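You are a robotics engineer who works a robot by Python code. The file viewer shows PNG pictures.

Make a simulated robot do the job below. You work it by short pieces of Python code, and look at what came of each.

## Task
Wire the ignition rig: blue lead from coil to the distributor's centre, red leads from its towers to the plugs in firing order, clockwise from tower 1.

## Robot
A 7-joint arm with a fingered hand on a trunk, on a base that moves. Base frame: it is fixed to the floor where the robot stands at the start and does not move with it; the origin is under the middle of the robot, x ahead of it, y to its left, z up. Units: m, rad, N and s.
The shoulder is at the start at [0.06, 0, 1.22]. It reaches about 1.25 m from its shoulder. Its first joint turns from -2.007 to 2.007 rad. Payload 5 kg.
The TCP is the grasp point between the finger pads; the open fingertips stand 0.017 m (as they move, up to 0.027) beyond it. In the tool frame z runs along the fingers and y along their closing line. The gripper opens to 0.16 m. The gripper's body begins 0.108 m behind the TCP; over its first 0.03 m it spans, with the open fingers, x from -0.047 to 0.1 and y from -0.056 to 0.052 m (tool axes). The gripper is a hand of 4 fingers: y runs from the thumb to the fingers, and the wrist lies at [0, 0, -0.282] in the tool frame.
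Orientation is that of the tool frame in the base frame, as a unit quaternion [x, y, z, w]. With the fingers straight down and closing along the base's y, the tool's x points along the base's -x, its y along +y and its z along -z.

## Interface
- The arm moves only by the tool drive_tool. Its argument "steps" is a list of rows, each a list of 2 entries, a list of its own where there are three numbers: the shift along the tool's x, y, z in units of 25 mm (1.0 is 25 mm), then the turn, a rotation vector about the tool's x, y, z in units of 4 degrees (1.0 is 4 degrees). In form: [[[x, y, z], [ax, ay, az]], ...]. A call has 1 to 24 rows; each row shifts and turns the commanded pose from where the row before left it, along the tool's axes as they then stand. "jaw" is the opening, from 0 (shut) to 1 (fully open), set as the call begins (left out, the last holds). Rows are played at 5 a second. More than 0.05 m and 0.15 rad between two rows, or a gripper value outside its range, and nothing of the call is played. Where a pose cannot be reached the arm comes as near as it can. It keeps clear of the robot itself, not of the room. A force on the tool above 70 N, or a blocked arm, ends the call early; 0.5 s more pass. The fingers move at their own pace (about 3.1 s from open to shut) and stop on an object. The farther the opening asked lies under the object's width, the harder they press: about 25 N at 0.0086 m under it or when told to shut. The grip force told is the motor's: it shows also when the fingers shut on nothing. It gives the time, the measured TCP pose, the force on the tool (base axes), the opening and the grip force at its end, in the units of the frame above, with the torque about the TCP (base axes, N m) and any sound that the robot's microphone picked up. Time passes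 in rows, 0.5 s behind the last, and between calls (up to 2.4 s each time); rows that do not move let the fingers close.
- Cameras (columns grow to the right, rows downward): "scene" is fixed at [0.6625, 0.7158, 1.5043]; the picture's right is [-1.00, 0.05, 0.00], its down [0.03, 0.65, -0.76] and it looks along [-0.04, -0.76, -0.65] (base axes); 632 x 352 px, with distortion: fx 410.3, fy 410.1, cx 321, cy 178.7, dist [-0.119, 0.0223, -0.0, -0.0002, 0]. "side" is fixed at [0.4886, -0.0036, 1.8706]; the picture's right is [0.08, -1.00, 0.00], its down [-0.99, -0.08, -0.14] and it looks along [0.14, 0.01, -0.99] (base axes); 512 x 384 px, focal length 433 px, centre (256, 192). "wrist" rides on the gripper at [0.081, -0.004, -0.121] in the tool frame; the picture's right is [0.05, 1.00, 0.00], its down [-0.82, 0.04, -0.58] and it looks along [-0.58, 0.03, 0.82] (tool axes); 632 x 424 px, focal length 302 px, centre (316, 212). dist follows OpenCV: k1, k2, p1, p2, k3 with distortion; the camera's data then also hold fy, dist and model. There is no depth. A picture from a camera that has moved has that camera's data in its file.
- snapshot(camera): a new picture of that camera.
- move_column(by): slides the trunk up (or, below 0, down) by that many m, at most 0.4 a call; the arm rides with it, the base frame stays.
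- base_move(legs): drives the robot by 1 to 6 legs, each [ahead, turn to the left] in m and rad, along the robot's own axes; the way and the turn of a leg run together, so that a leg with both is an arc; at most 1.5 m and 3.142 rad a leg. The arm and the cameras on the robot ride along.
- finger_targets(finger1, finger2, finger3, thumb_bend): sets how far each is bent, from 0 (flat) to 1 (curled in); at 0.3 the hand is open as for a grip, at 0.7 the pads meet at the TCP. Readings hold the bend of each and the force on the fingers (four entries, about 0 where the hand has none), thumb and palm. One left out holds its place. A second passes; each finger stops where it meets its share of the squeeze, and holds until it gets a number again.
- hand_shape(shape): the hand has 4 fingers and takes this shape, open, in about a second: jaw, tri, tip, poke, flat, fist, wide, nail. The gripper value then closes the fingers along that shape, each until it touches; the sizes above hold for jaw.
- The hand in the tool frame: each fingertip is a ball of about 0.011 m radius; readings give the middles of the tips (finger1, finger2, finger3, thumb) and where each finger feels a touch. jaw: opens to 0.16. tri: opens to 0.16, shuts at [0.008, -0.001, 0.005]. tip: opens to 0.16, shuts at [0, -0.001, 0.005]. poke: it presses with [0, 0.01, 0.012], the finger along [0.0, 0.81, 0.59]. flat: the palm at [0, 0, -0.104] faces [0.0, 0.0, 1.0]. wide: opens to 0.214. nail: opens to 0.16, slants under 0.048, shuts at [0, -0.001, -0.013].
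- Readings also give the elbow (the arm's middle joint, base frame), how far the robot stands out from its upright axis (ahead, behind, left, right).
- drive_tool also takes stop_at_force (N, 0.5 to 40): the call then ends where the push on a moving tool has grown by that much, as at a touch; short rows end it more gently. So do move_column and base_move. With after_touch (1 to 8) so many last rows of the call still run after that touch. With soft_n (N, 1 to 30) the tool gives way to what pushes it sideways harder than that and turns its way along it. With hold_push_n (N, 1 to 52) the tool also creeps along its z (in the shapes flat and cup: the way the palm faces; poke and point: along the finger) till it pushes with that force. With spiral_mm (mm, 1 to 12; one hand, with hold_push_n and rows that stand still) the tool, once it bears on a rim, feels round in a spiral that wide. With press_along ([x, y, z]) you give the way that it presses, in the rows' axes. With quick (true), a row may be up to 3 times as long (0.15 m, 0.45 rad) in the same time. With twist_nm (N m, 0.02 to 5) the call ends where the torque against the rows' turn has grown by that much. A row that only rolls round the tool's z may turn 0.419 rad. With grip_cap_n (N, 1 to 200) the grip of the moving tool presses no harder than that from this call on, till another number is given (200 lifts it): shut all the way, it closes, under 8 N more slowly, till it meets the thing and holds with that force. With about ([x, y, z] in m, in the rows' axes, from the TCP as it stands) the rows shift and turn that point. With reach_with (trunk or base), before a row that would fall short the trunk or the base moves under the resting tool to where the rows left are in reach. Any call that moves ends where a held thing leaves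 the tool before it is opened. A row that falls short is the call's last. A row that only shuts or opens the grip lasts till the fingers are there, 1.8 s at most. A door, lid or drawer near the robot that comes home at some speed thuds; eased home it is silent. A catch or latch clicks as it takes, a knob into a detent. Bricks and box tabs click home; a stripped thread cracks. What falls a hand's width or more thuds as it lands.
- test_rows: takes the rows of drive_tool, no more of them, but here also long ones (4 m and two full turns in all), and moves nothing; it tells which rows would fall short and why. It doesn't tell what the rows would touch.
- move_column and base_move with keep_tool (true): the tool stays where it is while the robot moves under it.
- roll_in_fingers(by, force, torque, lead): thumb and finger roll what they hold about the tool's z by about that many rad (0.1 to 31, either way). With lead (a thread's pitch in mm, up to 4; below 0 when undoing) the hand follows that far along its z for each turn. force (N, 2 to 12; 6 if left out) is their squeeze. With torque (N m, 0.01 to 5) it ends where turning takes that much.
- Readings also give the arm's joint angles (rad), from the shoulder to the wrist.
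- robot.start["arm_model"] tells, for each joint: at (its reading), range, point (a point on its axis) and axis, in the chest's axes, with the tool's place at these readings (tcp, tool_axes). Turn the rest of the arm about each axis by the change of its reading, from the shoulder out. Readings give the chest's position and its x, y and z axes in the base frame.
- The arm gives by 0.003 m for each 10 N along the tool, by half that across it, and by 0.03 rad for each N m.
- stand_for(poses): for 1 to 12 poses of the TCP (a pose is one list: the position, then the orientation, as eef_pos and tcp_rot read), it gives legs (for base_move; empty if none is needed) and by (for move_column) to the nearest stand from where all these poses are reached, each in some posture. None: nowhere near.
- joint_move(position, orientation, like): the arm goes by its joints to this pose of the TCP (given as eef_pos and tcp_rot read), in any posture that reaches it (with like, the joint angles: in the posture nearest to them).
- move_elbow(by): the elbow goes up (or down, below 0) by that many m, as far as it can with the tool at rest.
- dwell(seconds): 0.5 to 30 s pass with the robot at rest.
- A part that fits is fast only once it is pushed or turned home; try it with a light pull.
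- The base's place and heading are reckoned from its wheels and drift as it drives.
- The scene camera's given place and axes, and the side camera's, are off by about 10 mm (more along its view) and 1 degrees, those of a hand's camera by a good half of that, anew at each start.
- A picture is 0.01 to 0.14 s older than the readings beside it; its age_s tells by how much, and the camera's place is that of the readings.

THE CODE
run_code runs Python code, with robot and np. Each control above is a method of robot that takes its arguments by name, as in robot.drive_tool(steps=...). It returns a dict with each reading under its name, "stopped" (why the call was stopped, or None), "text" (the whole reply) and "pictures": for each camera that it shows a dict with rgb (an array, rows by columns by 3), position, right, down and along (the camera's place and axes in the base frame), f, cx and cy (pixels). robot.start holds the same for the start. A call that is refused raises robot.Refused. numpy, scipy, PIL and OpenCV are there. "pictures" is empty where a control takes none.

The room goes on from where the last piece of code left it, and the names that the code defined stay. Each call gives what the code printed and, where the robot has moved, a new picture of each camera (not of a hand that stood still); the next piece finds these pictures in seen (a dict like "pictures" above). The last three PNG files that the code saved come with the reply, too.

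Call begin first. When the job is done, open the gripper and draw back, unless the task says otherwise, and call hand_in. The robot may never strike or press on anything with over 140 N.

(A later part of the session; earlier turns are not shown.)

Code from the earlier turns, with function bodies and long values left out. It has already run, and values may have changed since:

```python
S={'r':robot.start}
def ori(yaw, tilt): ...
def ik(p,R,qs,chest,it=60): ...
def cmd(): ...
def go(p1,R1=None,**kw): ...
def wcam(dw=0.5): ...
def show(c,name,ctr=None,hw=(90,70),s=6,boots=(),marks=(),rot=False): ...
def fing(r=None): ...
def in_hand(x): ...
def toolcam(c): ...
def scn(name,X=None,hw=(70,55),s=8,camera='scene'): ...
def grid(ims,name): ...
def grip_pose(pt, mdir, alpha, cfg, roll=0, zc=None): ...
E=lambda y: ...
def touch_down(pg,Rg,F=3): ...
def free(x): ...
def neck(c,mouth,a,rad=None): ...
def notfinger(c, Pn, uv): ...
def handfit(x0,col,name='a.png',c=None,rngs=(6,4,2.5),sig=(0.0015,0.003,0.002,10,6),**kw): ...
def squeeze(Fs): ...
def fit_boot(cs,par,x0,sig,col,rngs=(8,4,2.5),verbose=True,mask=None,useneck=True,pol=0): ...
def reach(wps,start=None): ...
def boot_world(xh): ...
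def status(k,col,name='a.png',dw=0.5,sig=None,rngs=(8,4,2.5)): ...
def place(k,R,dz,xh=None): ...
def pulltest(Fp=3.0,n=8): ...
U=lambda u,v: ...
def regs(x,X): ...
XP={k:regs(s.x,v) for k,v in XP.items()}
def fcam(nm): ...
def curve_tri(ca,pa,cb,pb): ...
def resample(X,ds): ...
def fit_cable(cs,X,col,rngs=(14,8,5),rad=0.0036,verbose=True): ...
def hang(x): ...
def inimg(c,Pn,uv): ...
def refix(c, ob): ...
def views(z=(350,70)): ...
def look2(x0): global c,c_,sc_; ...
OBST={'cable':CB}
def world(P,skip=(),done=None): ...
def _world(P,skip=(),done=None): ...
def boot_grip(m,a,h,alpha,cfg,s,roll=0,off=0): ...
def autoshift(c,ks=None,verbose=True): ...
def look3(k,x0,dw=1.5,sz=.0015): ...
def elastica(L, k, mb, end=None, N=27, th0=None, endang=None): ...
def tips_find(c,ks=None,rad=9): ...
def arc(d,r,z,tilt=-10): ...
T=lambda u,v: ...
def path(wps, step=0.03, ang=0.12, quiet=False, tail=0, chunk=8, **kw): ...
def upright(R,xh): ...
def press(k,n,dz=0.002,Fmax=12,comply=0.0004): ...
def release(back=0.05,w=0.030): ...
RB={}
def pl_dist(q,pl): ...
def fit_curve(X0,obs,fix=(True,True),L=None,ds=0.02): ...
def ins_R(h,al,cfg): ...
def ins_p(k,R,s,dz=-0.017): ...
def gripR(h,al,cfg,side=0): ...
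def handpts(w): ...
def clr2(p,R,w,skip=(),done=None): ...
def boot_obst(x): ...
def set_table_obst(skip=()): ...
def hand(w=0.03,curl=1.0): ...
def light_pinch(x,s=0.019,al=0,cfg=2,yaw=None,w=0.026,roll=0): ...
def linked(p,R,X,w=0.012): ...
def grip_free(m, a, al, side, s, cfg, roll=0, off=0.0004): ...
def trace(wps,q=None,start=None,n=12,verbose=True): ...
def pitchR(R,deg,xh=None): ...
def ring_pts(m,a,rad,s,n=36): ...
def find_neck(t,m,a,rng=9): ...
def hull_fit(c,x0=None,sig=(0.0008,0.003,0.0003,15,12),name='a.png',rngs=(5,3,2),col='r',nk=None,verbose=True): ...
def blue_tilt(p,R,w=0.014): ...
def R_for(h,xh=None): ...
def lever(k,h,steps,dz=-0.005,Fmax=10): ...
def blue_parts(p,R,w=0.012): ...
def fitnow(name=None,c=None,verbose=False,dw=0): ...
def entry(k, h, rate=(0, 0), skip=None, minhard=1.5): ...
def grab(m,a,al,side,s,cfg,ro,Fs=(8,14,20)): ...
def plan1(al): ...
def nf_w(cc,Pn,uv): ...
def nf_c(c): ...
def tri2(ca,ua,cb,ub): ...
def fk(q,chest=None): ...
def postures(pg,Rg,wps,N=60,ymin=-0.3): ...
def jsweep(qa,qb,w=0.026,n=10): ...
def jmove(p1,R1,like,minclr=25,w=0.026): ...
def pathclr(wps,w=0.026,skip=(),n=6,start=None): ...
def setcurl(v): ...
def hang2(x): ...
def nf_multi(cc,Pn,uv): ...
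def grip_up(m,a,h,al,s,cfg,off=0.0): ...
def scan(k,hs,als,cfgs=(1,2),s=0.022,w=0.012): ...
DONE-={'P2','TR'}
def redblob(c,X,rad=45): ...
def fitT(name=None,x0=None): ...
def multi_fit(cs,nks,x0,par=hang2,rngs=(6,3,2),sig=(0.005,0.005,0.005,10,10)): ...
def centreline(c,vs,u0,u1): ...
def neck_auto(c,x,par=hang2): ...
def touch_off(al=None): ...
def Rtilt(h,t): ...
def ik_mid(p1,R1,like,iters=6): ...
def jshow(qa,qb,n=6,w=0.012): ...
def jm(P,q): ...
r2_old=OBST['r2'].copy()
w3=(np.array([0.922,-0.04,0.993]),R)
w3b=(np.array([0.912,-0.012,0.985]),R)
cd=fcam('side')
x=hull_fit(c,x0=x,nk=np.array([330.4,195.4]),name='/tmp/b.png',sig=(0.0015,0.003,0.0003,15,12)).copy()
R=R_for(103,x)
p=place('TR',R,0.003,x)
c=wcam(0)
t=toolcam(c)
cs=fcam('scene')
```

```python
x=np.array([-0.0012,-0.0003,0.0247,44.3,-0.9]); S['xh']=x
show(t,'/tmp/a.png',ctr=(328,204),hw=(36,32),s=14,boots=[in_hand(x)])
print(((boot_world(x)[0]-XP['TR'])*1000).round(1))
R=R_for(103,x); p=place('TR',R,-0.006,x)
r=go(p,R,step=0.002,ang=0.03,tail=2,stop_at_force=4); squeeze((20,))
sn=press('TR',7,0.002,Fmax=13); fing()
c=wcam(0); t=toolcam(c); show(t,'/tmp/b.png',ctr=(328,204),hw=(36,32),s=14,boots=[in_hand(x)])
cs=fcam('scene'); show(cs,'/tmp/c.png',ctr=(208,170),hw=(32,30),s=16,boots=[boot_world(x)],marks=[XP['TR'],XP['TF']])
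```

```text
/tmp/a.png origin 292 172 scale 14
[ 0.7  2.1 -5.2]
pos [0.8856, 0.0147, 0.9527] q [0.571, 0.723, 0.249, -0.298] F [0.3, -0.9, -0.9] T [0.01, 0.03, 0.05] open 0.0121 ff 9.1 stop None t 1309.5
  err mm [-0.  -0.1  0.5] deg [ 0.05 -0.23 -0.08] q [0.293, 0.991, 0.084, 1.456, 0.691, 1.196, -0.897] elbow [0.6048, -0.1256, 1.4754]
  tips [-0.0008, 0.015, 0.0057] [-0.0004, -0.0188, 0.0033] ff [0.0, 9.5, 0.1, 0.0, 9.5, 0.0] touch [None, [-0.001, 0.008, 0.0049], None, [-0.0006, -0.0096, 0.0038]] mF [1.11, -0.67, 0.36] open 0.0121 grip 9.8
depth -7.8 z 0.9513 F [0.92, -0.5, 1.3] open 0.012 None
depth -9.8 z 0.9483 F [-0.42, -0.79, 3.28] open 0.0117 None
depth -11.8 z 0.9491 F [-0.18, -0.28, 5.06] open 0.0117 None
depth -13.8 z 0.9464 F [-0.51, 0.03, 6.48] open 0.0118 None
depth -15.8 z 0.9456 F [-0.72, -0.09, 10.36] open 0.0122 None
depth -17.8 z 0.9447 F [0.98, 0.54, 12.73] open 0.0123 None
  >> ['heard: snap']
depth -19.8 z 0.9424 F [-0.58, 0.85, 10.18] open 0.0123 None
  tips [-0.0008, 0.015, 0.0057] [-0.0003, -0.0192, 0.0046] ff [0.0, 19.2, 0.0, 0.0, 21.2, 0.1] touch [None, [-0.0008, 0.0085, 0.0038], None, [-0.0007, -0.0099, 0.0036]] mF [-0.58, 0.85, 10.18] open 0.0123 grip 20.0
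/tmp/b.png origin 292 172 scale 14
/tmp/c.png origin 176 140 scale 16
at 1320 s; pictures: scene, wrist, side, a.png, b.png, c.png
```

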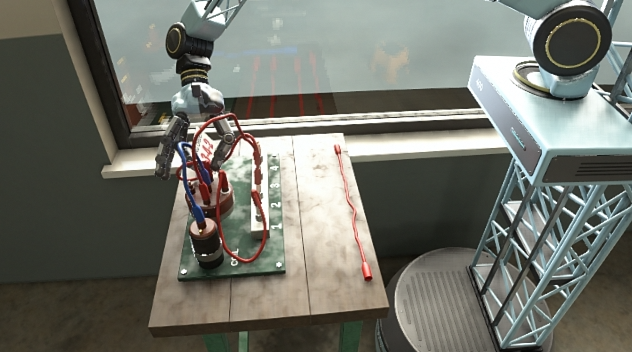

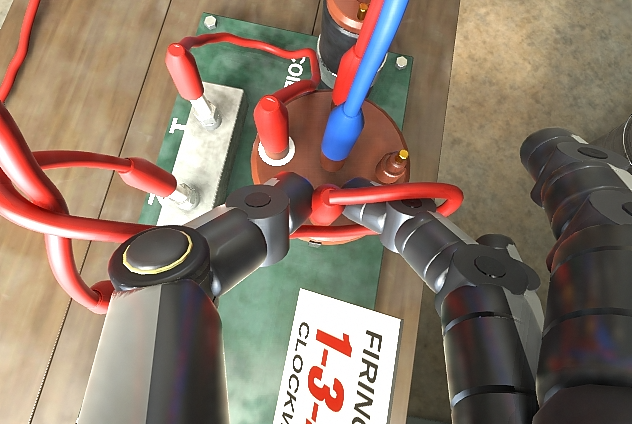

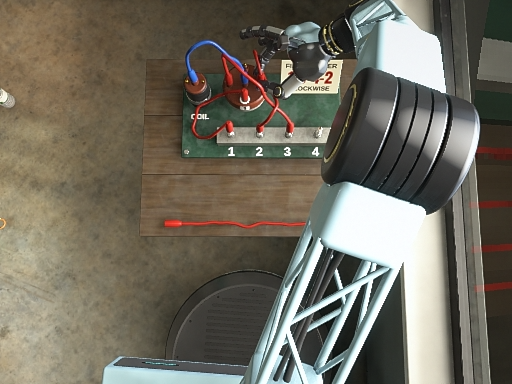

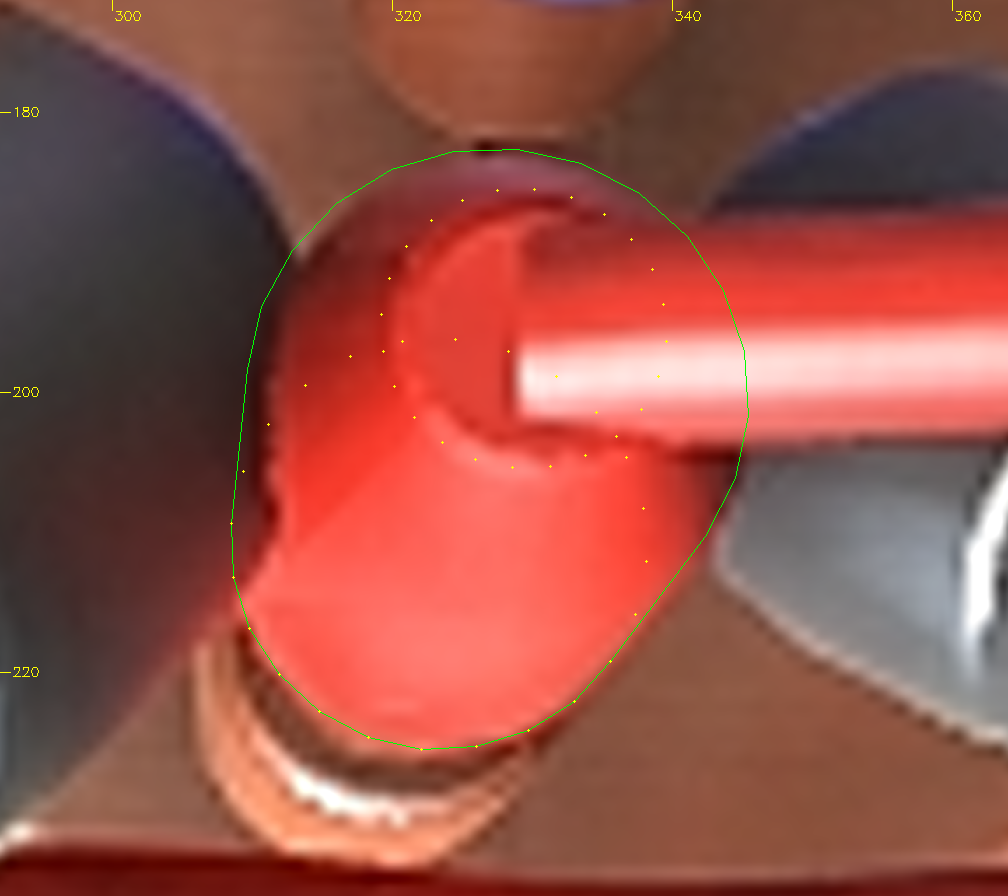

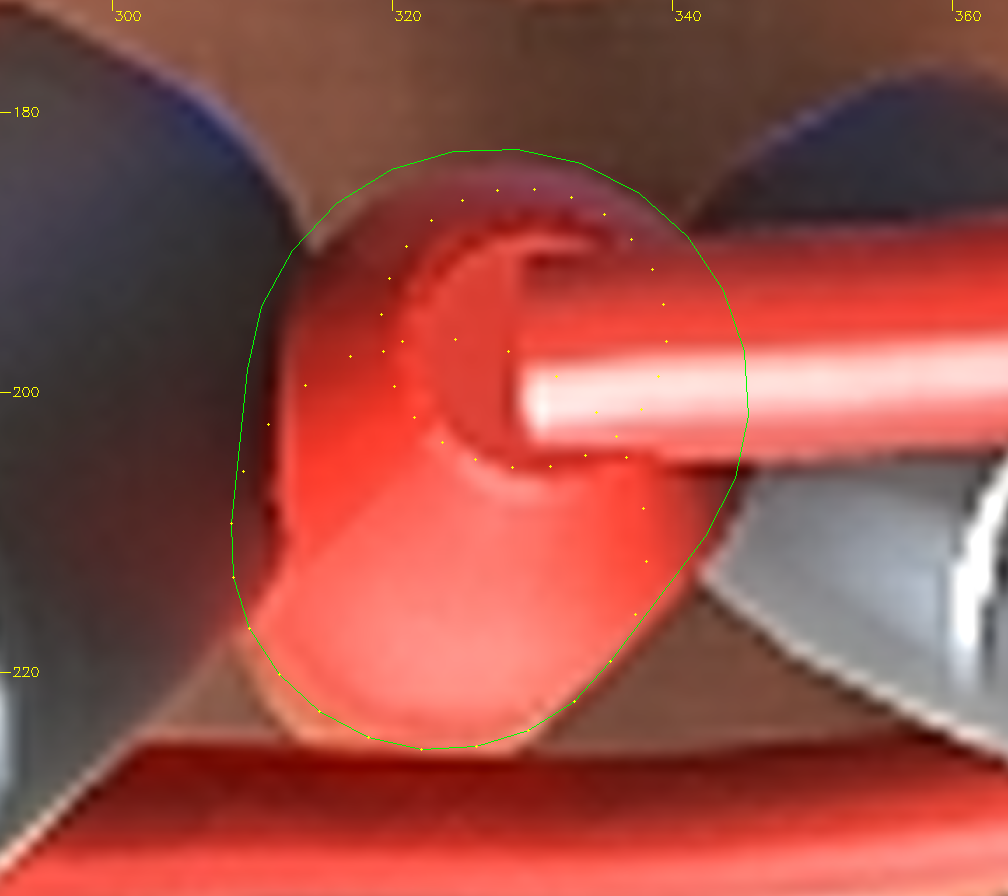

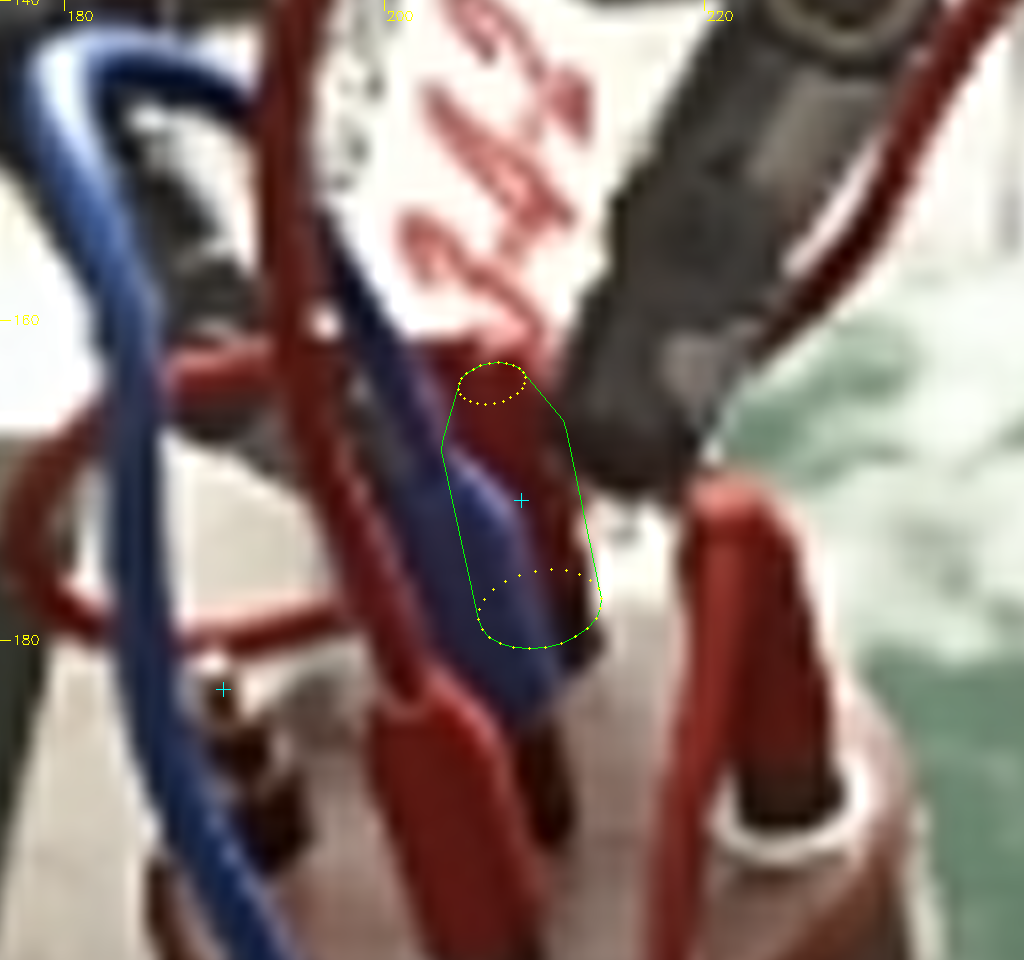

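```python
pulltest()
p,R=cmd(); pathclr([(p-R[:,2]*0.05,R)],0.028,skip=('TR','r2'))
release(back=0.05,w=0.028)
DONE.add('TR')
cs=fcam('scene'); cd=fcam('side')
show(cs,'/tmp/b.png',ctr=(205,150),hw=(75,65),s=7)
show(cd,'/tmp/c.png',ctr=(270,75),hw=(90,70),s=6)
```

```text
up 3.0 z 0.9428 F [-0.38, 0.38, 1.32]
  up 1.6 z 0.9421 F [-0.15, -0.35, -2.2]
  up 0.5 z 0.9422 F [-0.04, -0.6, -2.58]
  up 0.5 z 0.9424 F [-0.11, -0.7, -6.34]
    ((23.2, 'ftip', 'TF'), (30.1, 'ttip', 'r1'))
  tips [-0.0005, 0.0195, 0.0063] [0.0001, -0.0215, 0.0044] ff [0.1, 0.1, 0.0, 0.0, 0.0, 0.0] touch None mF [0.3, -0.92, -0.24] open 0.0215 grip 0.4
pos [0.8935, -0.0218, 0.9779] q [0.57, 0.723, 0.249, -0.3] F [-1.0, -0.1, -0.1] T [-0.01, 0.02, -0.04] open 0.0296 ff 0.1 stop None t 1329.1
  err mm [-0.3 -1.2  1.1] deg [0.2  0.   0.09] q [0.328, 0.981, 0.077, 1.408, 0.661, 1.264, -0.881] elbow [0.596, -0.1388, 1.4774]
/tmp/b.png origin 130 85 scale 7
/tmp/c.png origin 180 5 scale 6
at 1329 s; pictures: scene, wrist, side, b.png, c.png
```

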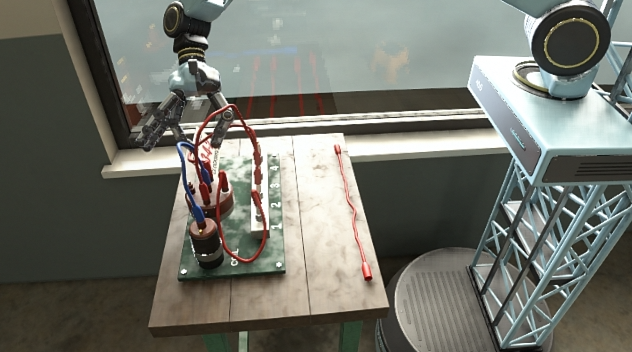

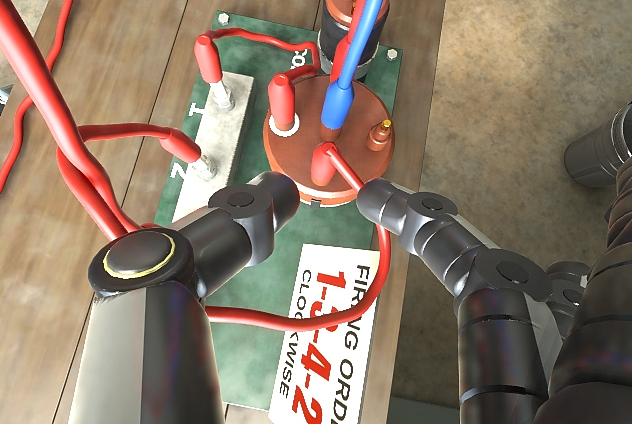

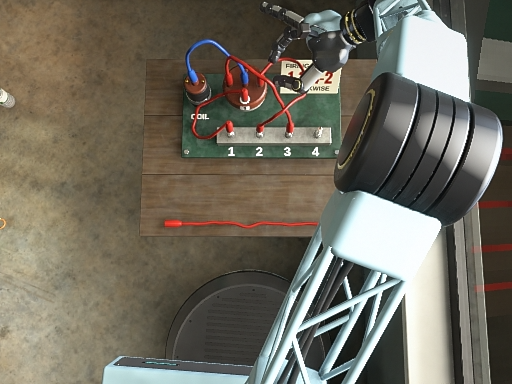

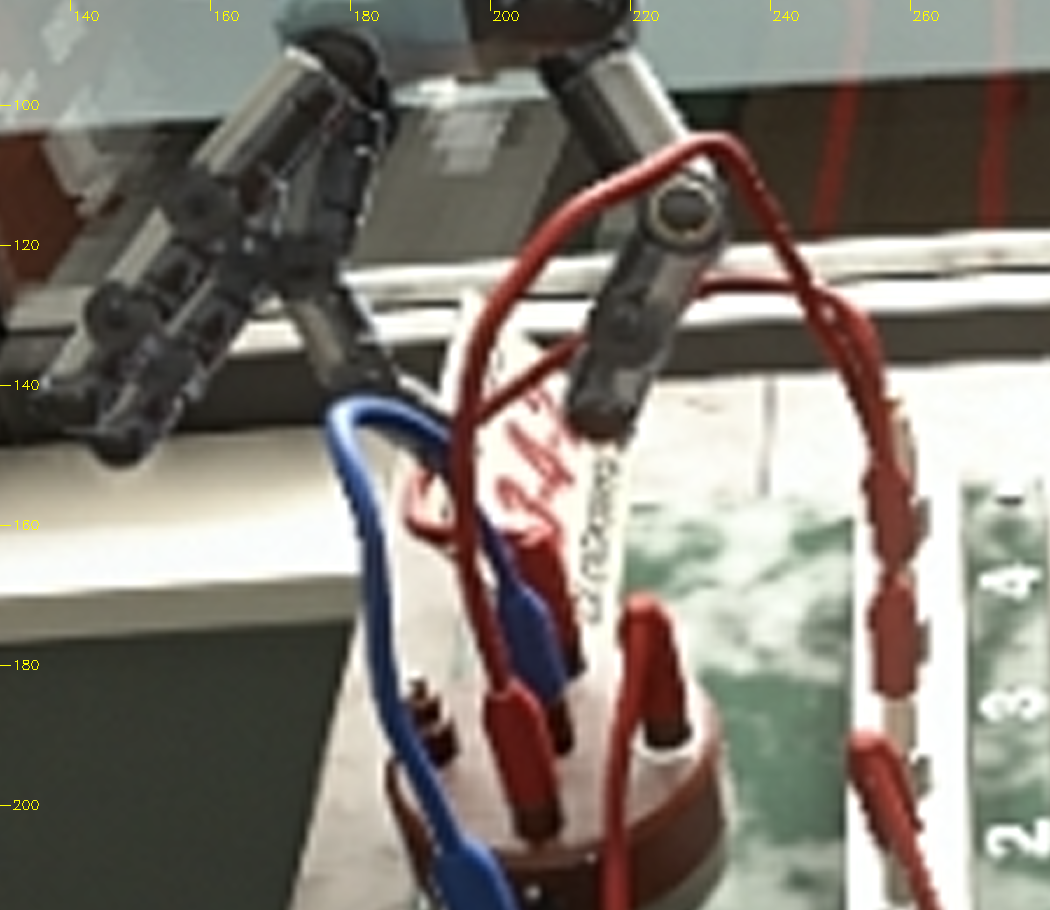

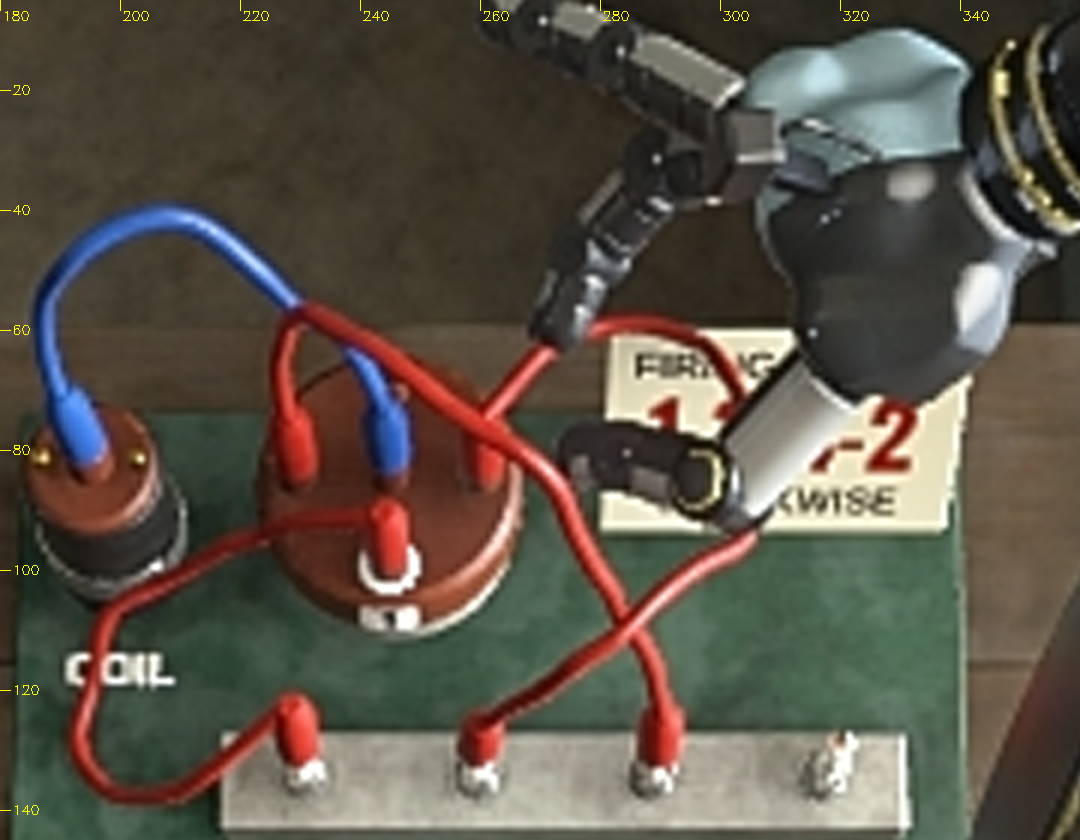

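```python
p,R=cmd()
r=path([(p-R[:,2]*0.05+[0,0,0.02],R),(np.array([0.88,-0.10,1.12]),R)],step=0.02); fing()
cs=fcam('scene'); cd=fcam('side'); cw=wcam(0)
show(cs,'/tmp/b.png',ctr=(215,165),hw=(75,75),s=7)
show(cd,'/tmp/c.png',ctr=(260,85),hw=(90,70),s=6)
show(cw,'/tmp/a.png',ctr=(316,212),hw=(316,212),s=2)
```

```text
pos [0.8804, -0.0988, 1.121] q [0.571, 0.723, 0.25, -0.3] F [-0.1, 0.4, 0.3] T [-0.02, 0.03, 0.01] open 0.0294 ff 0.1 stop None t 1331.5
  err mm [0.4 1.2 1. ] deg [ 0.17 -0.04 -0.06] q [0.407, 0.826, 0.044, 1.354, 0.614, 1.485, -0.827] elbow [0.5439, -0.1549, 1.5432]
  tips [0.0002, 0.0253, 0.0059] [0.0001, -0.0265, 0.0036] ff [0.1, 0.0, 0.0, 0.1, 0.0, 0.0] touch None mF None open 0.0294 grip 0.1
/tmp/b.png origin 140 90 scale 7
/tmp/c.png origin 170 15 scale 6
/tmp/a.png origin 0 0 scale 2
at 1331 s; pictures: scene, wrist, side, b.png, c.png, a.png
```

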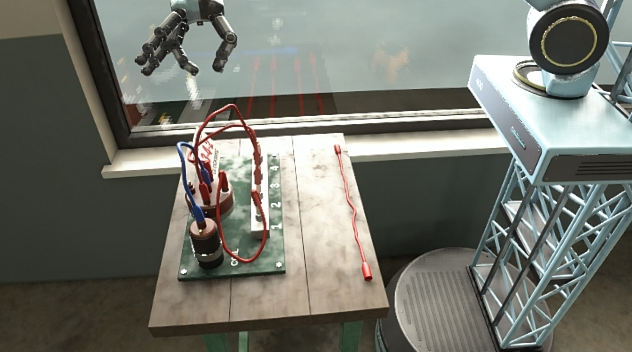

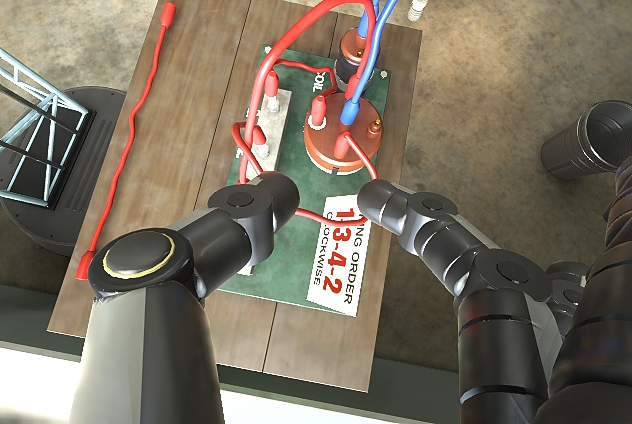

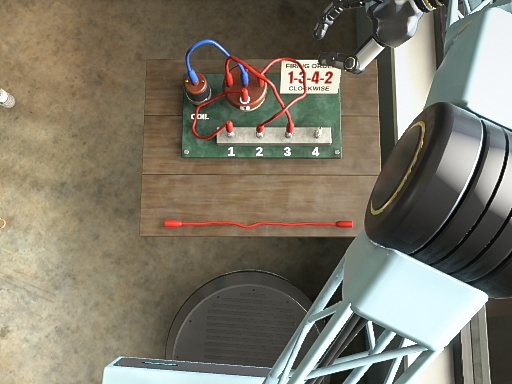

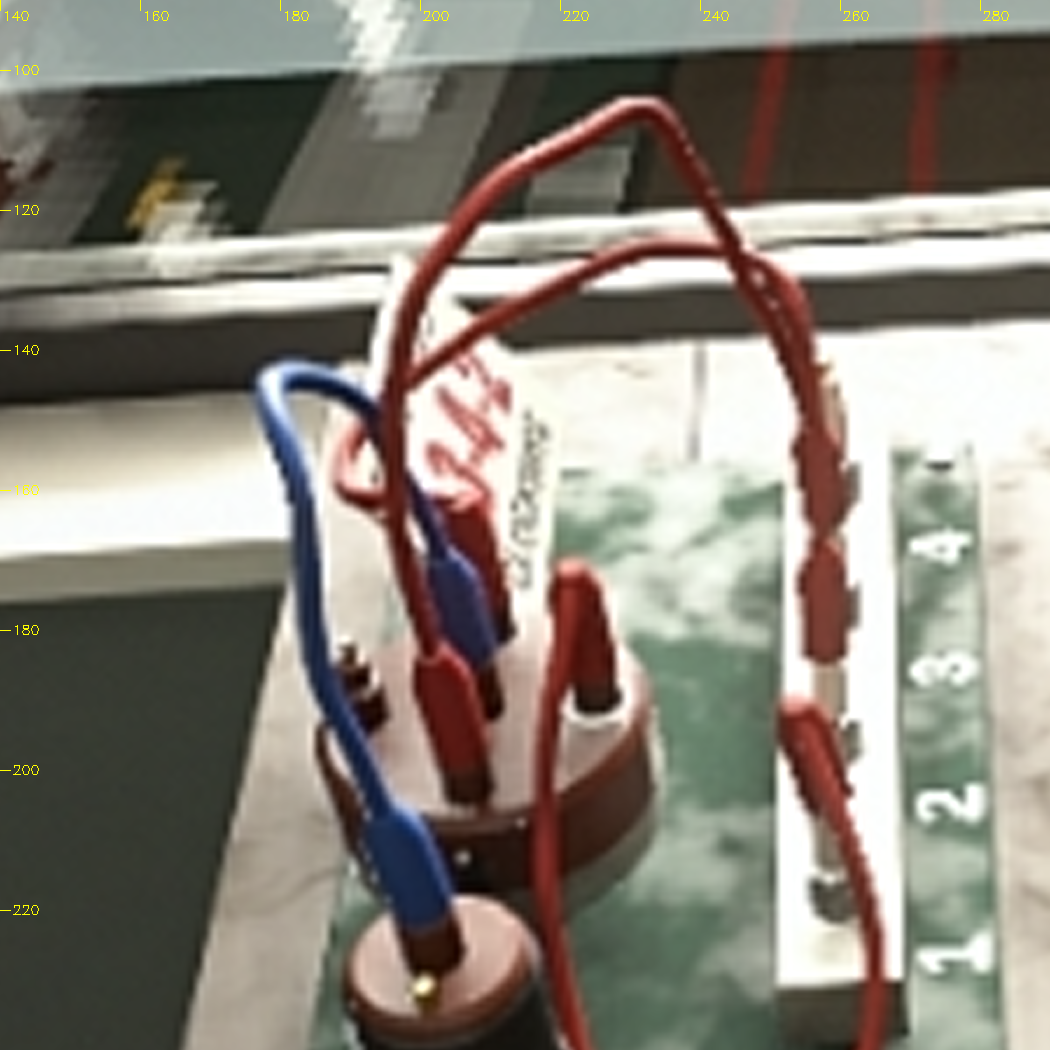

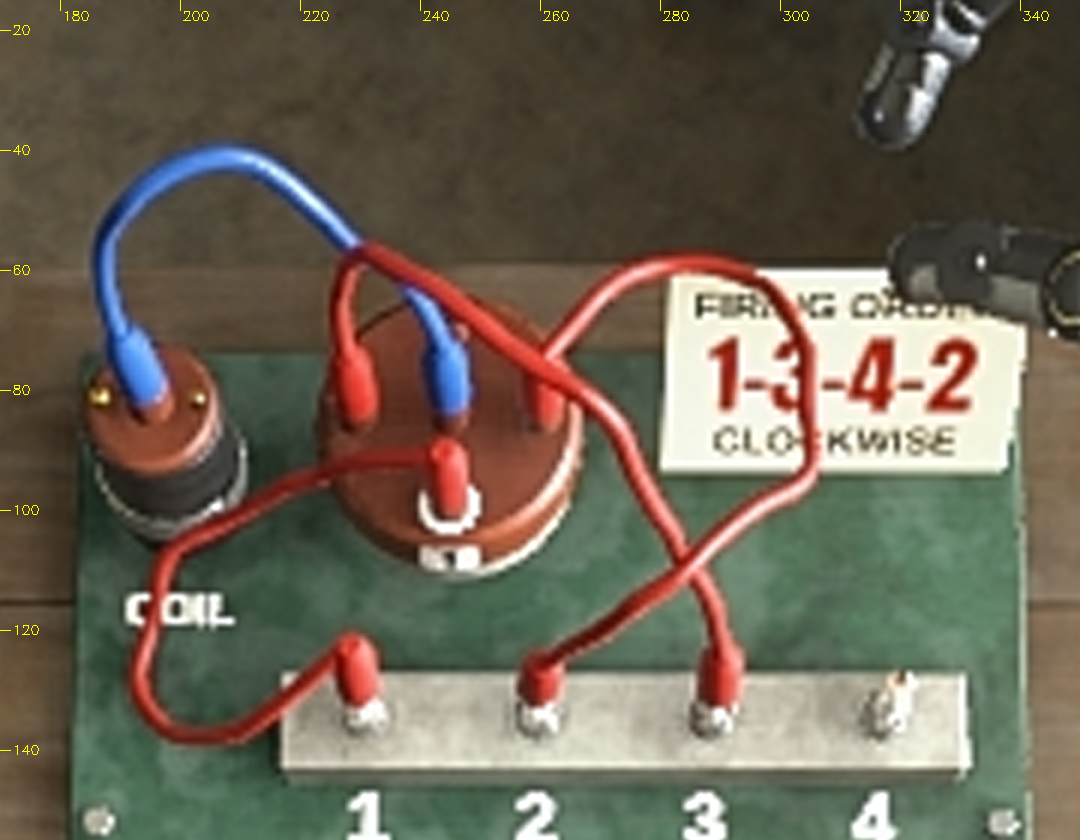

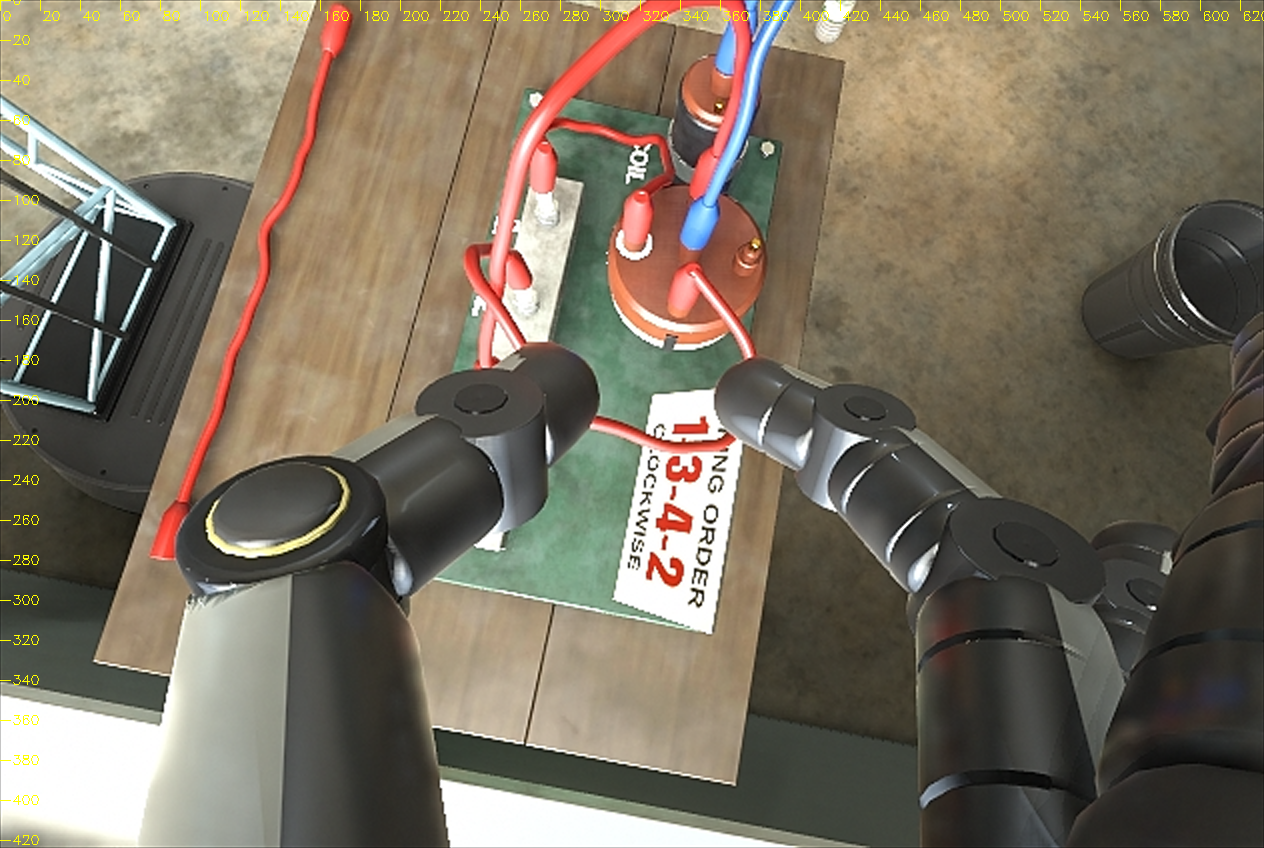

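```python
D2=lambda L:[(u,v+2) for u,v in L]
bl_d=[(191,71),(188,62),(187.5,53),(192,46),(200,42),(208,41),(216,44),(224,51),(230,57),(238,64),(243,72)]
bl_s=D2([(195,206),(190,195),(185.5,184),(184,170),(182,156),(178,146),(181,143.5),(188,145),(194,151),(199,160),(203,169)])
r2_d=[(228,72),(227,64),(228.5,58),(231,57),(238,60),(248,66),(260,75),(270,82),(274,89),(277,97),(284,108),(289,116),(290.5,123)]
r2_s=D2([(202,183),(198,171),(196,158),(197,145),(199,133),(205,122),(213,114),(223,108.5),(231,105),(235,108),(241,119),(247,130),(252,139),(255.5,149)])
r3_d=[(260,125),(268,122),(277,115),(287,108),(296,100),(304,96),(305,86),(304,73),(300,64),(292,60),(283,58.5),(275,61),(268,68),(261,75)]
r3_s=D2([(257,166),(256,152),(254,138),(251,129),(244,125.5),(233,125.5),(222,130),(210,137),(199,145),(191,152),(188.5,158),(192,161),(200,162),(208,161)])
Xb=fit_curve(OBST['blue'],[(cd,bl_d),(cs,bl_s)]); X2=fit_curve(r2_old,[(cd,r2_d),(cs,r2_s)])
X0=np.array([XP['P2']+[0,0,0.022],[0.78,-0.01,0.97],[0.80,-0.05,1.0],[0.84,-0.08,0.99],[0.90,-0.08,0.96],[0.93,-0.04,0.94],XP['TR']+[0,0,0.023]])
X3=fit_curve(X0,[(cd,r3_d),(cs,r3_s)])
print(Xb.round(3)); print(X2.round(3)); print(X3.round(3))
OBST['blue']=resample(Xb,0.005); OBST['r2']=resample(X2,0.005); OBST['r3']=resample(X3,0.005)
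show(cw,'/tmp/a.png',ctr=(316,150),hw=(130,150),s=3,marks=list(X2)+list(X3)+list(Xb))
scan('TF',range(120,256,15),(30,45,60,75))
scan('P4',range(-60,136,15),(30,45,60))
```

```text
len 0.278 [np.float64(0.5), np.float64(1.9)]
len 0.387 [np.float64(0.3), np.float64(0.9)]
len 0.39 [np.float64(0.6), np.float64(1.0)]
[[0.883 0.053 0.961]
 [0.886 0.059 0.98 ]
 [0.887 0.065 0.999]
 [0.887 0.073 1.017]
 [0.888 0.083 1.035]
 [0.891 0.093 1.052]
 [0.896 0.107 1.066]
 [0.897 0.124 1.074]
 [0.89  0.142 1.076]
 [0.884 0.157 1.064]
 [0.884 0.164 1.046]
 [0.886 0.169 1.027]
 [0.885 0.171 1.007]
 [0.881 0.17  0.988]
 [0.878 0.167 0.968]]
[[ 0.881  0.089  0.953]
 [ 0.884  0.088  0.972]
 [ 0.886  0.088  0.991]
 [ 0.884  0.087  1.011]
 [ 0.881  0.085  1.03 ]
 [ 0.876  0.081  1.048]
 [ 0.871  0.073  1.065]
 [ 0.861  0.063  1.078]
 [ 0.851  0.048  1.085]
 [ 0.84   0.032  1.086]
 [ 0.829  0.016  1.084]
 [ 0.821 -0.001  1.081]
 [ 0.814 -0.012  1.067]
 [ 0.809 -0.017  1.049]
 [ 0.805 -0.022  1.031]
 [ 0.802 -0.029  1.013]
 [ 0.799 -0.037  0.996]
 [ 0.796 -0.045  0.978]
 [ 0.793 -0.052  0.961]
 [ 0.79  -0.056  0.942]
 [ 0.785 -0.059  0.923]]
[[ 0.78   0.01   0.923]
 [ 0.779 -0.001  0.942]
 [ 0.78  -0.011  0.961]
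 [ 0.783 -0.021  0.98 ]
 [ 0.789 -0.035  0.996]
 [ 0.804 -0.051  0.997]
 [ 0.819 -0.065  0.991]
 [ 0.833 -0.079  0.982]
 [ 0.851 -0.083  0.972]
 [ 0.87  -0.083  0.962]
 [ 0.889 -0.083  0.951]
 [ 0.908 -0.08   0.939]
 [ 0.926 -0.073  0.93 ]
 [ 0.938 -0.057  0.925]
 [ 0.942 -0.036  0.925]
 [ 0.934 -0.017  0.929]
 [ 0.918 -0.004  0.935]
 [ 0.901  0.007  0.943]
 [ 0.884  0.017  0.953]]
/tmp/a.png origin 186 0 scale 3
TF cfg 1 al 30  120: -9/-11  135:  0/ -7  150: -4/ -2  165:-12/-12  180: -6/ -3  195: 13/  8  210:  8/ 20  225:  3/ 12  240: -2/  2  255:-11/ -9
TF cfg 1 al 45  120: -8/ -8  135: -1/ -4  150:  6/  0  165: -7/-11  180: -4/ -8  195: 15/ 10  210:  9/ 15  225:  4/  8  240: -3/ -3  255:-16/-14
TF cfg 1 al 60  120:-12/ -5  135: -2/ -2  150:  4/  1  165: -2/-11  180: -3/ -8  195: 16/ 12  210: 10/  9  225:  2/ -2  240: -9/-13  255:-14/-13
TF cfg 1 al 75  120: -7/  0  135: -7/ -1  150:  1/  0  165:  0/ -3  180: -3/ -9  195: 14/ -6  210:  2/ -7  225: -4/-11  240:-10/-16  255: -5/-17
TF cfg 2 al 30  120: -7/-13  135:  1/ -7  150:  5/  0  165: 11/  8  180: 11/ 16  195: -7/ -6  210:-23/ -4  225:-18/ 10  240: -8/  1  255:-11/ -8
TF cfg 2 al 45  120: -9/ -8  135:  1/ -3  150:  6/  2  165: 12/  9  180:  5/ 11  195:-13/-12  210:-18/  5  225:-16/  7  240: -5/ -2  255:-14/-13
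TF cfg 2 al 60  120:-14/ -5  135: -3/ -1  150:  6/  3  165: 13/  9  180:  0/  7  195:-15/-11  210:-14/ 12  225:-15/ -1  240: -7/-11  255:-11/-12
TF cfg 2 al 75  120: -9/ -2  135: -8/  0  150:  1/ -6  165: 10/-11  180: -4/ -8  195: -7/ -3  210: -7/ -8  225: -8/-14  240: -9/-14  255: -4/-14
P4 cfg 1 al 30  -60:  0/-10  -45:-13/-13  -30: -9/-12  -15: -5/ -8    0:  0/ -6   15:  6/  7   30: 18/ 20   45: 34/ 37   60: 39/ 48   75: 42/ 51   90: 47/ 56  105: 44/ 53  120: 39/ 45  135: 21/ 29
P4 cfg 1 al 45  -60: 11/-11  -45:  0/ -8  -30: -7/ -7  -15: -8/-13    0:  3/ -6   15:  3/  0   30: 14/ 18   45: 29/ 33   60: 40/ 50   75: 43/ 53   90: 48/ 58  105: 45/ 51  120: 40/ 35  135: 36/ 20
P4 cfg 1 al 60  -60: 18/-13  -45:  8/-12  -30:  2/ -5  -15: -8/ -5    0:  7/-12   15:  0/ -6   30: 12/ 14   45: 26/ 30   60: 41/ 49   75: 45/ 54   90: 48/ 55  105: 46/ 39  120: 41/ 24  135: 38/ 12
P4 cfg 2 al 30  -60: -3/-11  -45:-15/-17  -30:-14/-11  -15:  2/  4    0: 15/ 19   15: 26/ 32   30: 33/ 40   45: 35/ 44   60: 28/ 46   75:  8/ 44   90:-11/ 22  105:-12/  1  120:-13/-11  135: -3/-10
P4 cfg 2 al 45  -60:  8/-16  -45: -2/-13  -30:-12/-12  -15: -2/  2    0: 13/ 16   15: 24/ 28   30: 32/ 38   45: 35/ 44   60: 31/ 48   75: 14/ 40   90: -6/ 19  105:-11/ -5  120: -9/-13  135:  0/-12
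P4 cfg 2 al 60  -60: 23/-10  -45:  9/ -1  -30: -1/ -6  -15: -2/ -1    0:  7/ 12   15: 20/ 24   30: 30/ 34   45: 36/ 42   60: 23/ 48   75: 15/ 39   90: -1/ 15  105: -6/-11  120: -4/-12  135:  4/-13
at 1331 s; pictures: a.png
```

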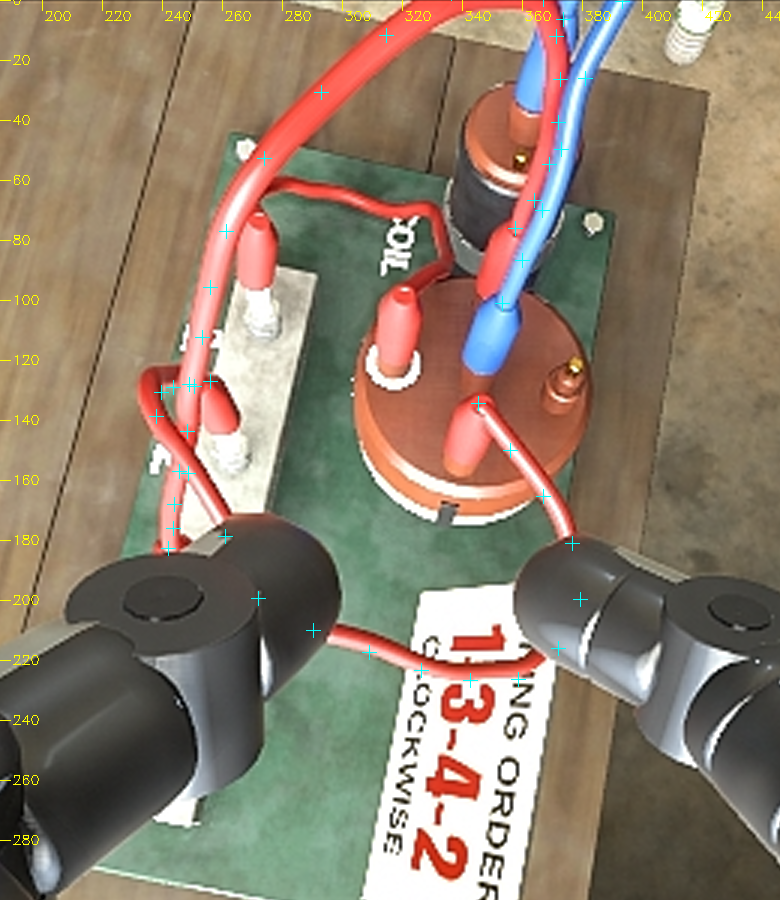

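```python
print(RB)
S0=S['cfg']; ch=np.array(S['r']['chest position'])
for cfg,h,like in ((2,165,[0.1,1.2,0,0.8,0.1,1.9,-1.5]),(1,200,[0.1,1.2,0,0.8,-0.2,1.9,1.3]),(1,200,[0.1,1.2,0,0.8,2.8,-1.9,-1.6])):
    S['cfg']=cfg
    for al in (35,40,45,50,55,60):
        xt=np.array([0,0,0.023,al,0]); R_=R_for(h,xt); p_=place('TF',R_,-0.018,xt); out=[]
        for dz in (-0.05,0,0.05,0.1,0.15):
            q,e=ik(p_,R_,like,ch+[0,0,dz],it=200); out.append((round(e*1000,1),round(q[3],2),round(q[5],2)))
        print(cfg,al,[tuple(map(float,o)) for o in out],q.round(2))
S['cfg']=S0
```

```text
{'1L': array([ 0.699,  0.076, 93.   ]), '2L': array([ 0.6456,  0.2187, 91.8464]), '3L': array([ 0.5887,  0.2065, 93.553 ]), '2R': array([  0.66  ,  -0.2367, -89.0969]), '3R': array([  0.619 ,  -0.2499, -86.1304]), '4L': array([ 0.5498,  0.2259, 93.3048]), '4R': array([  0.578,  -0.228, -87.   ])}
2 35 [(70.5, 0.4, 2.01), (61.9, 0.34, 2.01), (26.2, 0.2, 2.01), (65.3, 0.41, 1.96), (57.3, 0.4, 1.96)] [-0.09  1.68 -0.59  0.4   0.8   1.96 -1.43]
2 40 [(22.6, 0.52, 2.01), (16.9, 0.45, 2.01), (18.4, 0.34, 2.01), (18.7, 0.24, 2.01), (21.4, 0.27, 1.97)] [ 0.01  1.71  0.06  0.27  0.16  1.97 -1.3 ]
2 45 [(0.0, 0.67, 1.93), (0.0, 0.63, 1.9), (0.1, 0.56, 1.88), (0.0, 0.44, 1.89), (2.8, 0.18, 1.97)] [-0.    1.75  0.01  0.18  0.19  1.97 -1.3 ]
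2 50 [(0.1, 0.81, 1.79), (0.0, 0.78, 1.75), (0.0, 0.74, 1.72), (0.1, 0.67, 1.7), (0.0, 0.57, 1.7)] [-0.01  1.55  0.    0.57  0.17  1.7  -1.34]
2 55 [(0.1, 0.93, 1.66), (0.0, 0.91, 1.61), (0.0, 0.88, 1.57), (0.0, 0.83, 1.54), (0.2, 0.76, 1.53)] [-0.02  1.45 -0.01  0.76  0.16  1.53 -1.35]
2 60 [(0.0, 1.04, 1.53), (0.0, 1.03, 1.48), (0.0, 1.0, 1.44), (0.1, 0.96, 1.4), (0.2, 0.91, 1.38)] [-0.03  1.37 -0.01  0.91  0.16  1.38 -1.36]
1 35 [(79.2, 0.38, 2.01), (66.5, 0.31, 2.01), (76.3, 0.48, 2.01), (79.8, 0.35, 1.99), (63.0, 0.34, 1.98)] [-0.18  1.69 -0.21  0.34  0.    1.98  1.32]
1 40 [(32.0, 0.49, 2.01), (25.9, 0.42, 2.01), (25.5, 0.32, 2.01), (49.4, 0.37, 1.99), (36.6, 0.37, 1.95)] [-0.08  1.67  0.35  0.37 -0.51  1.95  1.43]
1 45 [(0.1, 0.64, 1.95), (0.0, 0.6, 1.92), (0.0, 0.53, 1.91), (0.0, 0.39, 1.93), (5.0, 0.19, 1.97)] [-0.12  1.74  0.15  0.19 -0.31  1.97  1.37]
1 50 [(0.0, 0.79, 1.81), (0.1, 0.77, 1.77), (0.1, 0.72, 1.74), (0.0, 0.65, 1.72), (0.0, 0.54, 1.73)] [-0.11  1.56  0.07  0.54 -0.21  1.73  1.4 ]
1 55 [(0.0, 0.91, 1.68), (0.0, 0.9, 1.63), (0.0, 0.87, 1.59), (0.1, 0.82, 1.56), (0.0, 0.74, 1.55)] [-0.09  1.46  0.08  0.74 -0.21  1.55  1.42]
1 60 [(0.0, 1.03, 1.55), (0.0, 1.02, 1.5), (0.0, 0.99, 1.45), (0.1, 0.95, 1.42), (0.0, 0.89, 1.39)] [-0.08  1.37  0.09  0.89 -0.21  1.39  1.43]
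1 35 [(83.0, 0.38, -2.01), (79.7, 0.37, -2.01), (78.0, 0.48, -2.01), (34.7, 0.14, -2.01), (63.1, 0.34, -1.97)] [-0.13  1.68  0.09  0.34  2.86 -1.97 -1.77]
1 40 [(36.1, 0.5, -2.01), (29.0, 0.43, -2.01), (27.7, 0.33, -2.01), (50.7, 0.38, -1.99), (36.6, 0.36, -1.94)] [-0.11  1.67  0.15  0.36  2.82 -1.94 -1.75]
1 45 [(0.2, 0.64, -1.97), (0.0, 0.6, -1.93), (0.0, 0.53, -1.92), (0.0, 0.39, -1.93), (5.0, 0.19, -1.97)] [-0.11  1.74  0.2   0.19  2.78 -1.97 -1.77]
1 50 [(0.1, 0.79, -1.83), (0.1, 0.77, -1.78), (0.2, 0.72, -1.75), (0.0, 0.65, -1.73), (0.0, 0.54, -1.74)] [-0.08  1.57  0.19  0.54  2.82 -1.74 -1.71]
1 55 [(0.1, 0.91, -1.69), (0.1, 0.9, -1.65), (0.1, 0.87, -1.61), (0.1, 0.82, -1.58), (0.0, 0.74, -1.56)] [-0.05  1.46  0.21  0.74  2.81 -1.56 -1.67]
1 60 [(0.0, 1.03, -1.57), (0.0, 1.02, -1.52), (0.0, 0.99, -1.47), (0.1, 0.95, -1.44), (0.0, 0.9, -1.41)] [-0.02  1.38  0.22  0.9   2.81 -1.41 -1.65]
at 1331 s; pictures: none, as the robot has not moved
```

```python
S['cfg']=1; setcurl(1.0)
xt=np.array([0.001,-0.001,0.023,37,0])
Rd=ori(93,0); pA=np.array([0.573,-0.135,0.82]); pB=np.array([0.581,-0.29,0.825])
mB,aB=free([0.586,-0.385,0.803,-87,8])
pg,Rg=grip_free(mB,aB,37,0,0.023,1,0,0.001)
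R4=R_for(70,xt); p4=place('P4',R4,0.01,xt)
wps=[(pB,Rd),(pB+[0,0,0.05],Rd),(pg,Rg),(pg+[0.02,0.03,0.12],Rg),(np.array([0.72,-0.21,0.97]),ori(85,15)),(p4+[0,0,0.03],R4),(p4,R4)]
sols=postures(pA,Rd,wps,N=120)
for s_ in sols[:40:2]: print(s_)
print(aB,pg)
```

```text
(0.1, array([ 0.34,  0.78,  0.01,  2.38, -2.86,  0.02, -0.67]), array([ 0.54, -0.13,  1.56]), array([ 1.06,  1.03,  0.63,  1.85, -2.61, -0.73, -0.74]), array([ 0.42, -0.38,  1.47]))
(0.1, array([ 0.34,  0.78,  0.01,  2.38, -2.86,  0.02, -0.67]), array([ 0.54, -0.13,  1.56]), array([ 1.06,  1.03,  0.63,  1.85, -2.61, -0.73, -0.74]), array([ 0.42, -0.38,  1.47]))
(0.1, array([ 0.34,  0.78,  0.01,  2.38, -2.86,  0.02, -0.67]), array([ 0.54, -0.13,  1.56]), array([ 1.06,  1.03,  0.63,  1.85, -2.61, -0.73, -0.74]), array([ 0.42, -0.38,  1.47]))
(0.1, array([ 0.34,  0.78,  0.01,  2.38, -2.86,  0.02, -0.67]), array([ 0.54, -0.13,  1.56]), array([ 1.06,  1.03,  0.63,  1.85, -2.61, -0.73, -0.74]), array([ 0.42, -0.38,  1.47]))
(0.1, array([ 0.34,  0.78,  0.01,  2.38, -2.86,  0.02, -0.67]), array([ 0.54, -0.13,  1.56]), array([ 1.06,  1.03,  0.63,  1.85, -2.61, -0.73, -0.74]), array([ 0.42, -0.38,  1.47]))
(0.1, array([ 0.34,  0.78,  0.01,  2.38, -2.84,  0.02, -0.69]), array([ 0.54, -0.13,  1.56]), array([ 0.97,  0.98,  0.5 ,  1.85, -2.45, -0.79, -0.86]), array([ 0.45, -0.35,  1.49]))
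(0.1, array([ 0.34,  0.78,  0.01,  2.38, -2.73,  0.02, -0.8 ]), array([ 0.54, -0.13,  1.56]), array([ 0.69,  0.91,  0.14,  1.85, -2.13, -0.98, -1.08]), array([ 0.51, -0.26,  1.51]))
(0.1, array([ 0.35,  0.78,  0.02,  2.38, -2.64,  0.02, -0.89]), array([ 0.54, -0.13,  1.56]), array([ 0.57,  0.9 , -0.01,  1.85, -2.03, -1.07, -1.14]), array([ 0.53, -0.22,  1.52]))
(0.1, array([ 0.35,  0.78,  0.02,  2.38, -2.61,  0.03, -0.92]), array([ 0.54, -0.13,  1.56]), array([ 0.54,  0.9 , -0.05,  1.85, -2.01, -1.09, -1.15]), array([ 0.54, -0.22,  1.52]))
(0.1, array([ 0.35,  0.78,  0.02,  2.38, -2.55,  0.03, -0.98]), array([ 0.54, -0.13,  1.56]), array([ 0.47,  0.91, -0.14,  1.85, -1.96, -1.14, -1.18]), array([ 0.55, -0.19,  1.51]))
(0.1, array([ 0.36,  0.78,  0.03,  2.38, -2.36,  0.03, -1.17]), array([ 0.54, -0.13,  1.56]), array([ 0.3 ,  0.94, -0.36,  1.85, -1.84, -1.29, -1.23]), array([ 0.58, -0.14,  1.5 ]))
(0.2, array([ 0.44,  0.79,  0.11,  2.38, -1.86,  0.08, -1.69]), array([ 0.53, -0.16,  1.56]), array([ 1.4 ,  1.46,  1.2 ,  1.85, -0.54,  0.73, -3.  ]), array([ 0.3 , -0.48,  1.28]))
(0.2, array([ 0.48,  0.79,  0.16,  2.38, -1.77,  0.12, -1.79]), array([ 0.52, -0.17,  1.56]), array([ 1.4 ,  1.46,  1.2 ,  1.85, -0.54,  0.73, -3.  ]), array([ 0.3 , -0.48,  1.28]))
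(0.2, array([ 0.52,  0.79,  0.2 ,  2.38, -1.74,  0.14, -1.83]), array([ 0.52, -0.18,  1.56]), array([ 1.4 ,  1.46,  1.2 ,  1.85, -0.54,  0.73, -3.  ]), array([ 0.3 , -0.48,  1.28]))
(0.2, array([ 0.83,  0.88,  0.53,  2.38, -1.69,  0.4 , -1.97]), array([ 0.47, -0.29,  1.53]), array([ 1.4 ,  1.47,  1.21,  1.85, -0.55,  0.73, -3.  ]), array([ 0.3 , -0.48,  1.28]))
(0.1, array([-0.03,  0.83, -0.38,  2.38, -1.45, -0.28, -1.99]), array([ 0.58, -0.  ,  1.55]), array([ 1.4 ,  1.46,  1.2 ,  1.85, -0.54,  0.73, -3.  ]), array([ 0.3 , -0.48,  1.28]))
(0.1, array([-0.15,  0.88, -0.52,  2.38, -1.45, -0.39, -1.94]), array([0.59, 0.04, 1.53]), array([ 1.4 ,  1.46,  1.2 ,  1.85, -0.54,  0.73, -3.  ]), array([ 0.3 , -0.48,  1.28]))
(0.2, array([-0.22,  0.91, -0.59,  2.38, -1.45, -0.45, -1.93]), array([0.59, 0.07, 1.52]), array([ 1.4 ,  1.46,  1.2 ,  1.85, -0.54,  0.73, -3.  ]), array([ 0.3 , -0.48,  1.28]))
(0.1, array([ 0.04,  0.81, -0.3 ,  2.38, -1.44, -0.22, -2.01]), array([ 0.57, -0.03,  1.55]), array([ 1.4 ,  1.46,  1.2 ,  1.85, -0.54,  0.73, -3.  ]), array([ 0.3 , -0.48,  1.28]))
(0.1, array([ 0.07,  0.81, -0.27,  2.38, -1.43, -0.2 , -2.03]), array([ 0.57, -0.04,  1.55]), array([ 1.4 ,  1.46,  1.2 ,  1.85, -0.54,  0.73, -3.  ]), array([ 0.3 , -0.48,  1.28]))
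[ 0.0518 -0.9889 -0.1392] [ 0.5837 -0.36    0.8116]
at 1331 s; pictures: none, as the robot has not moved
```

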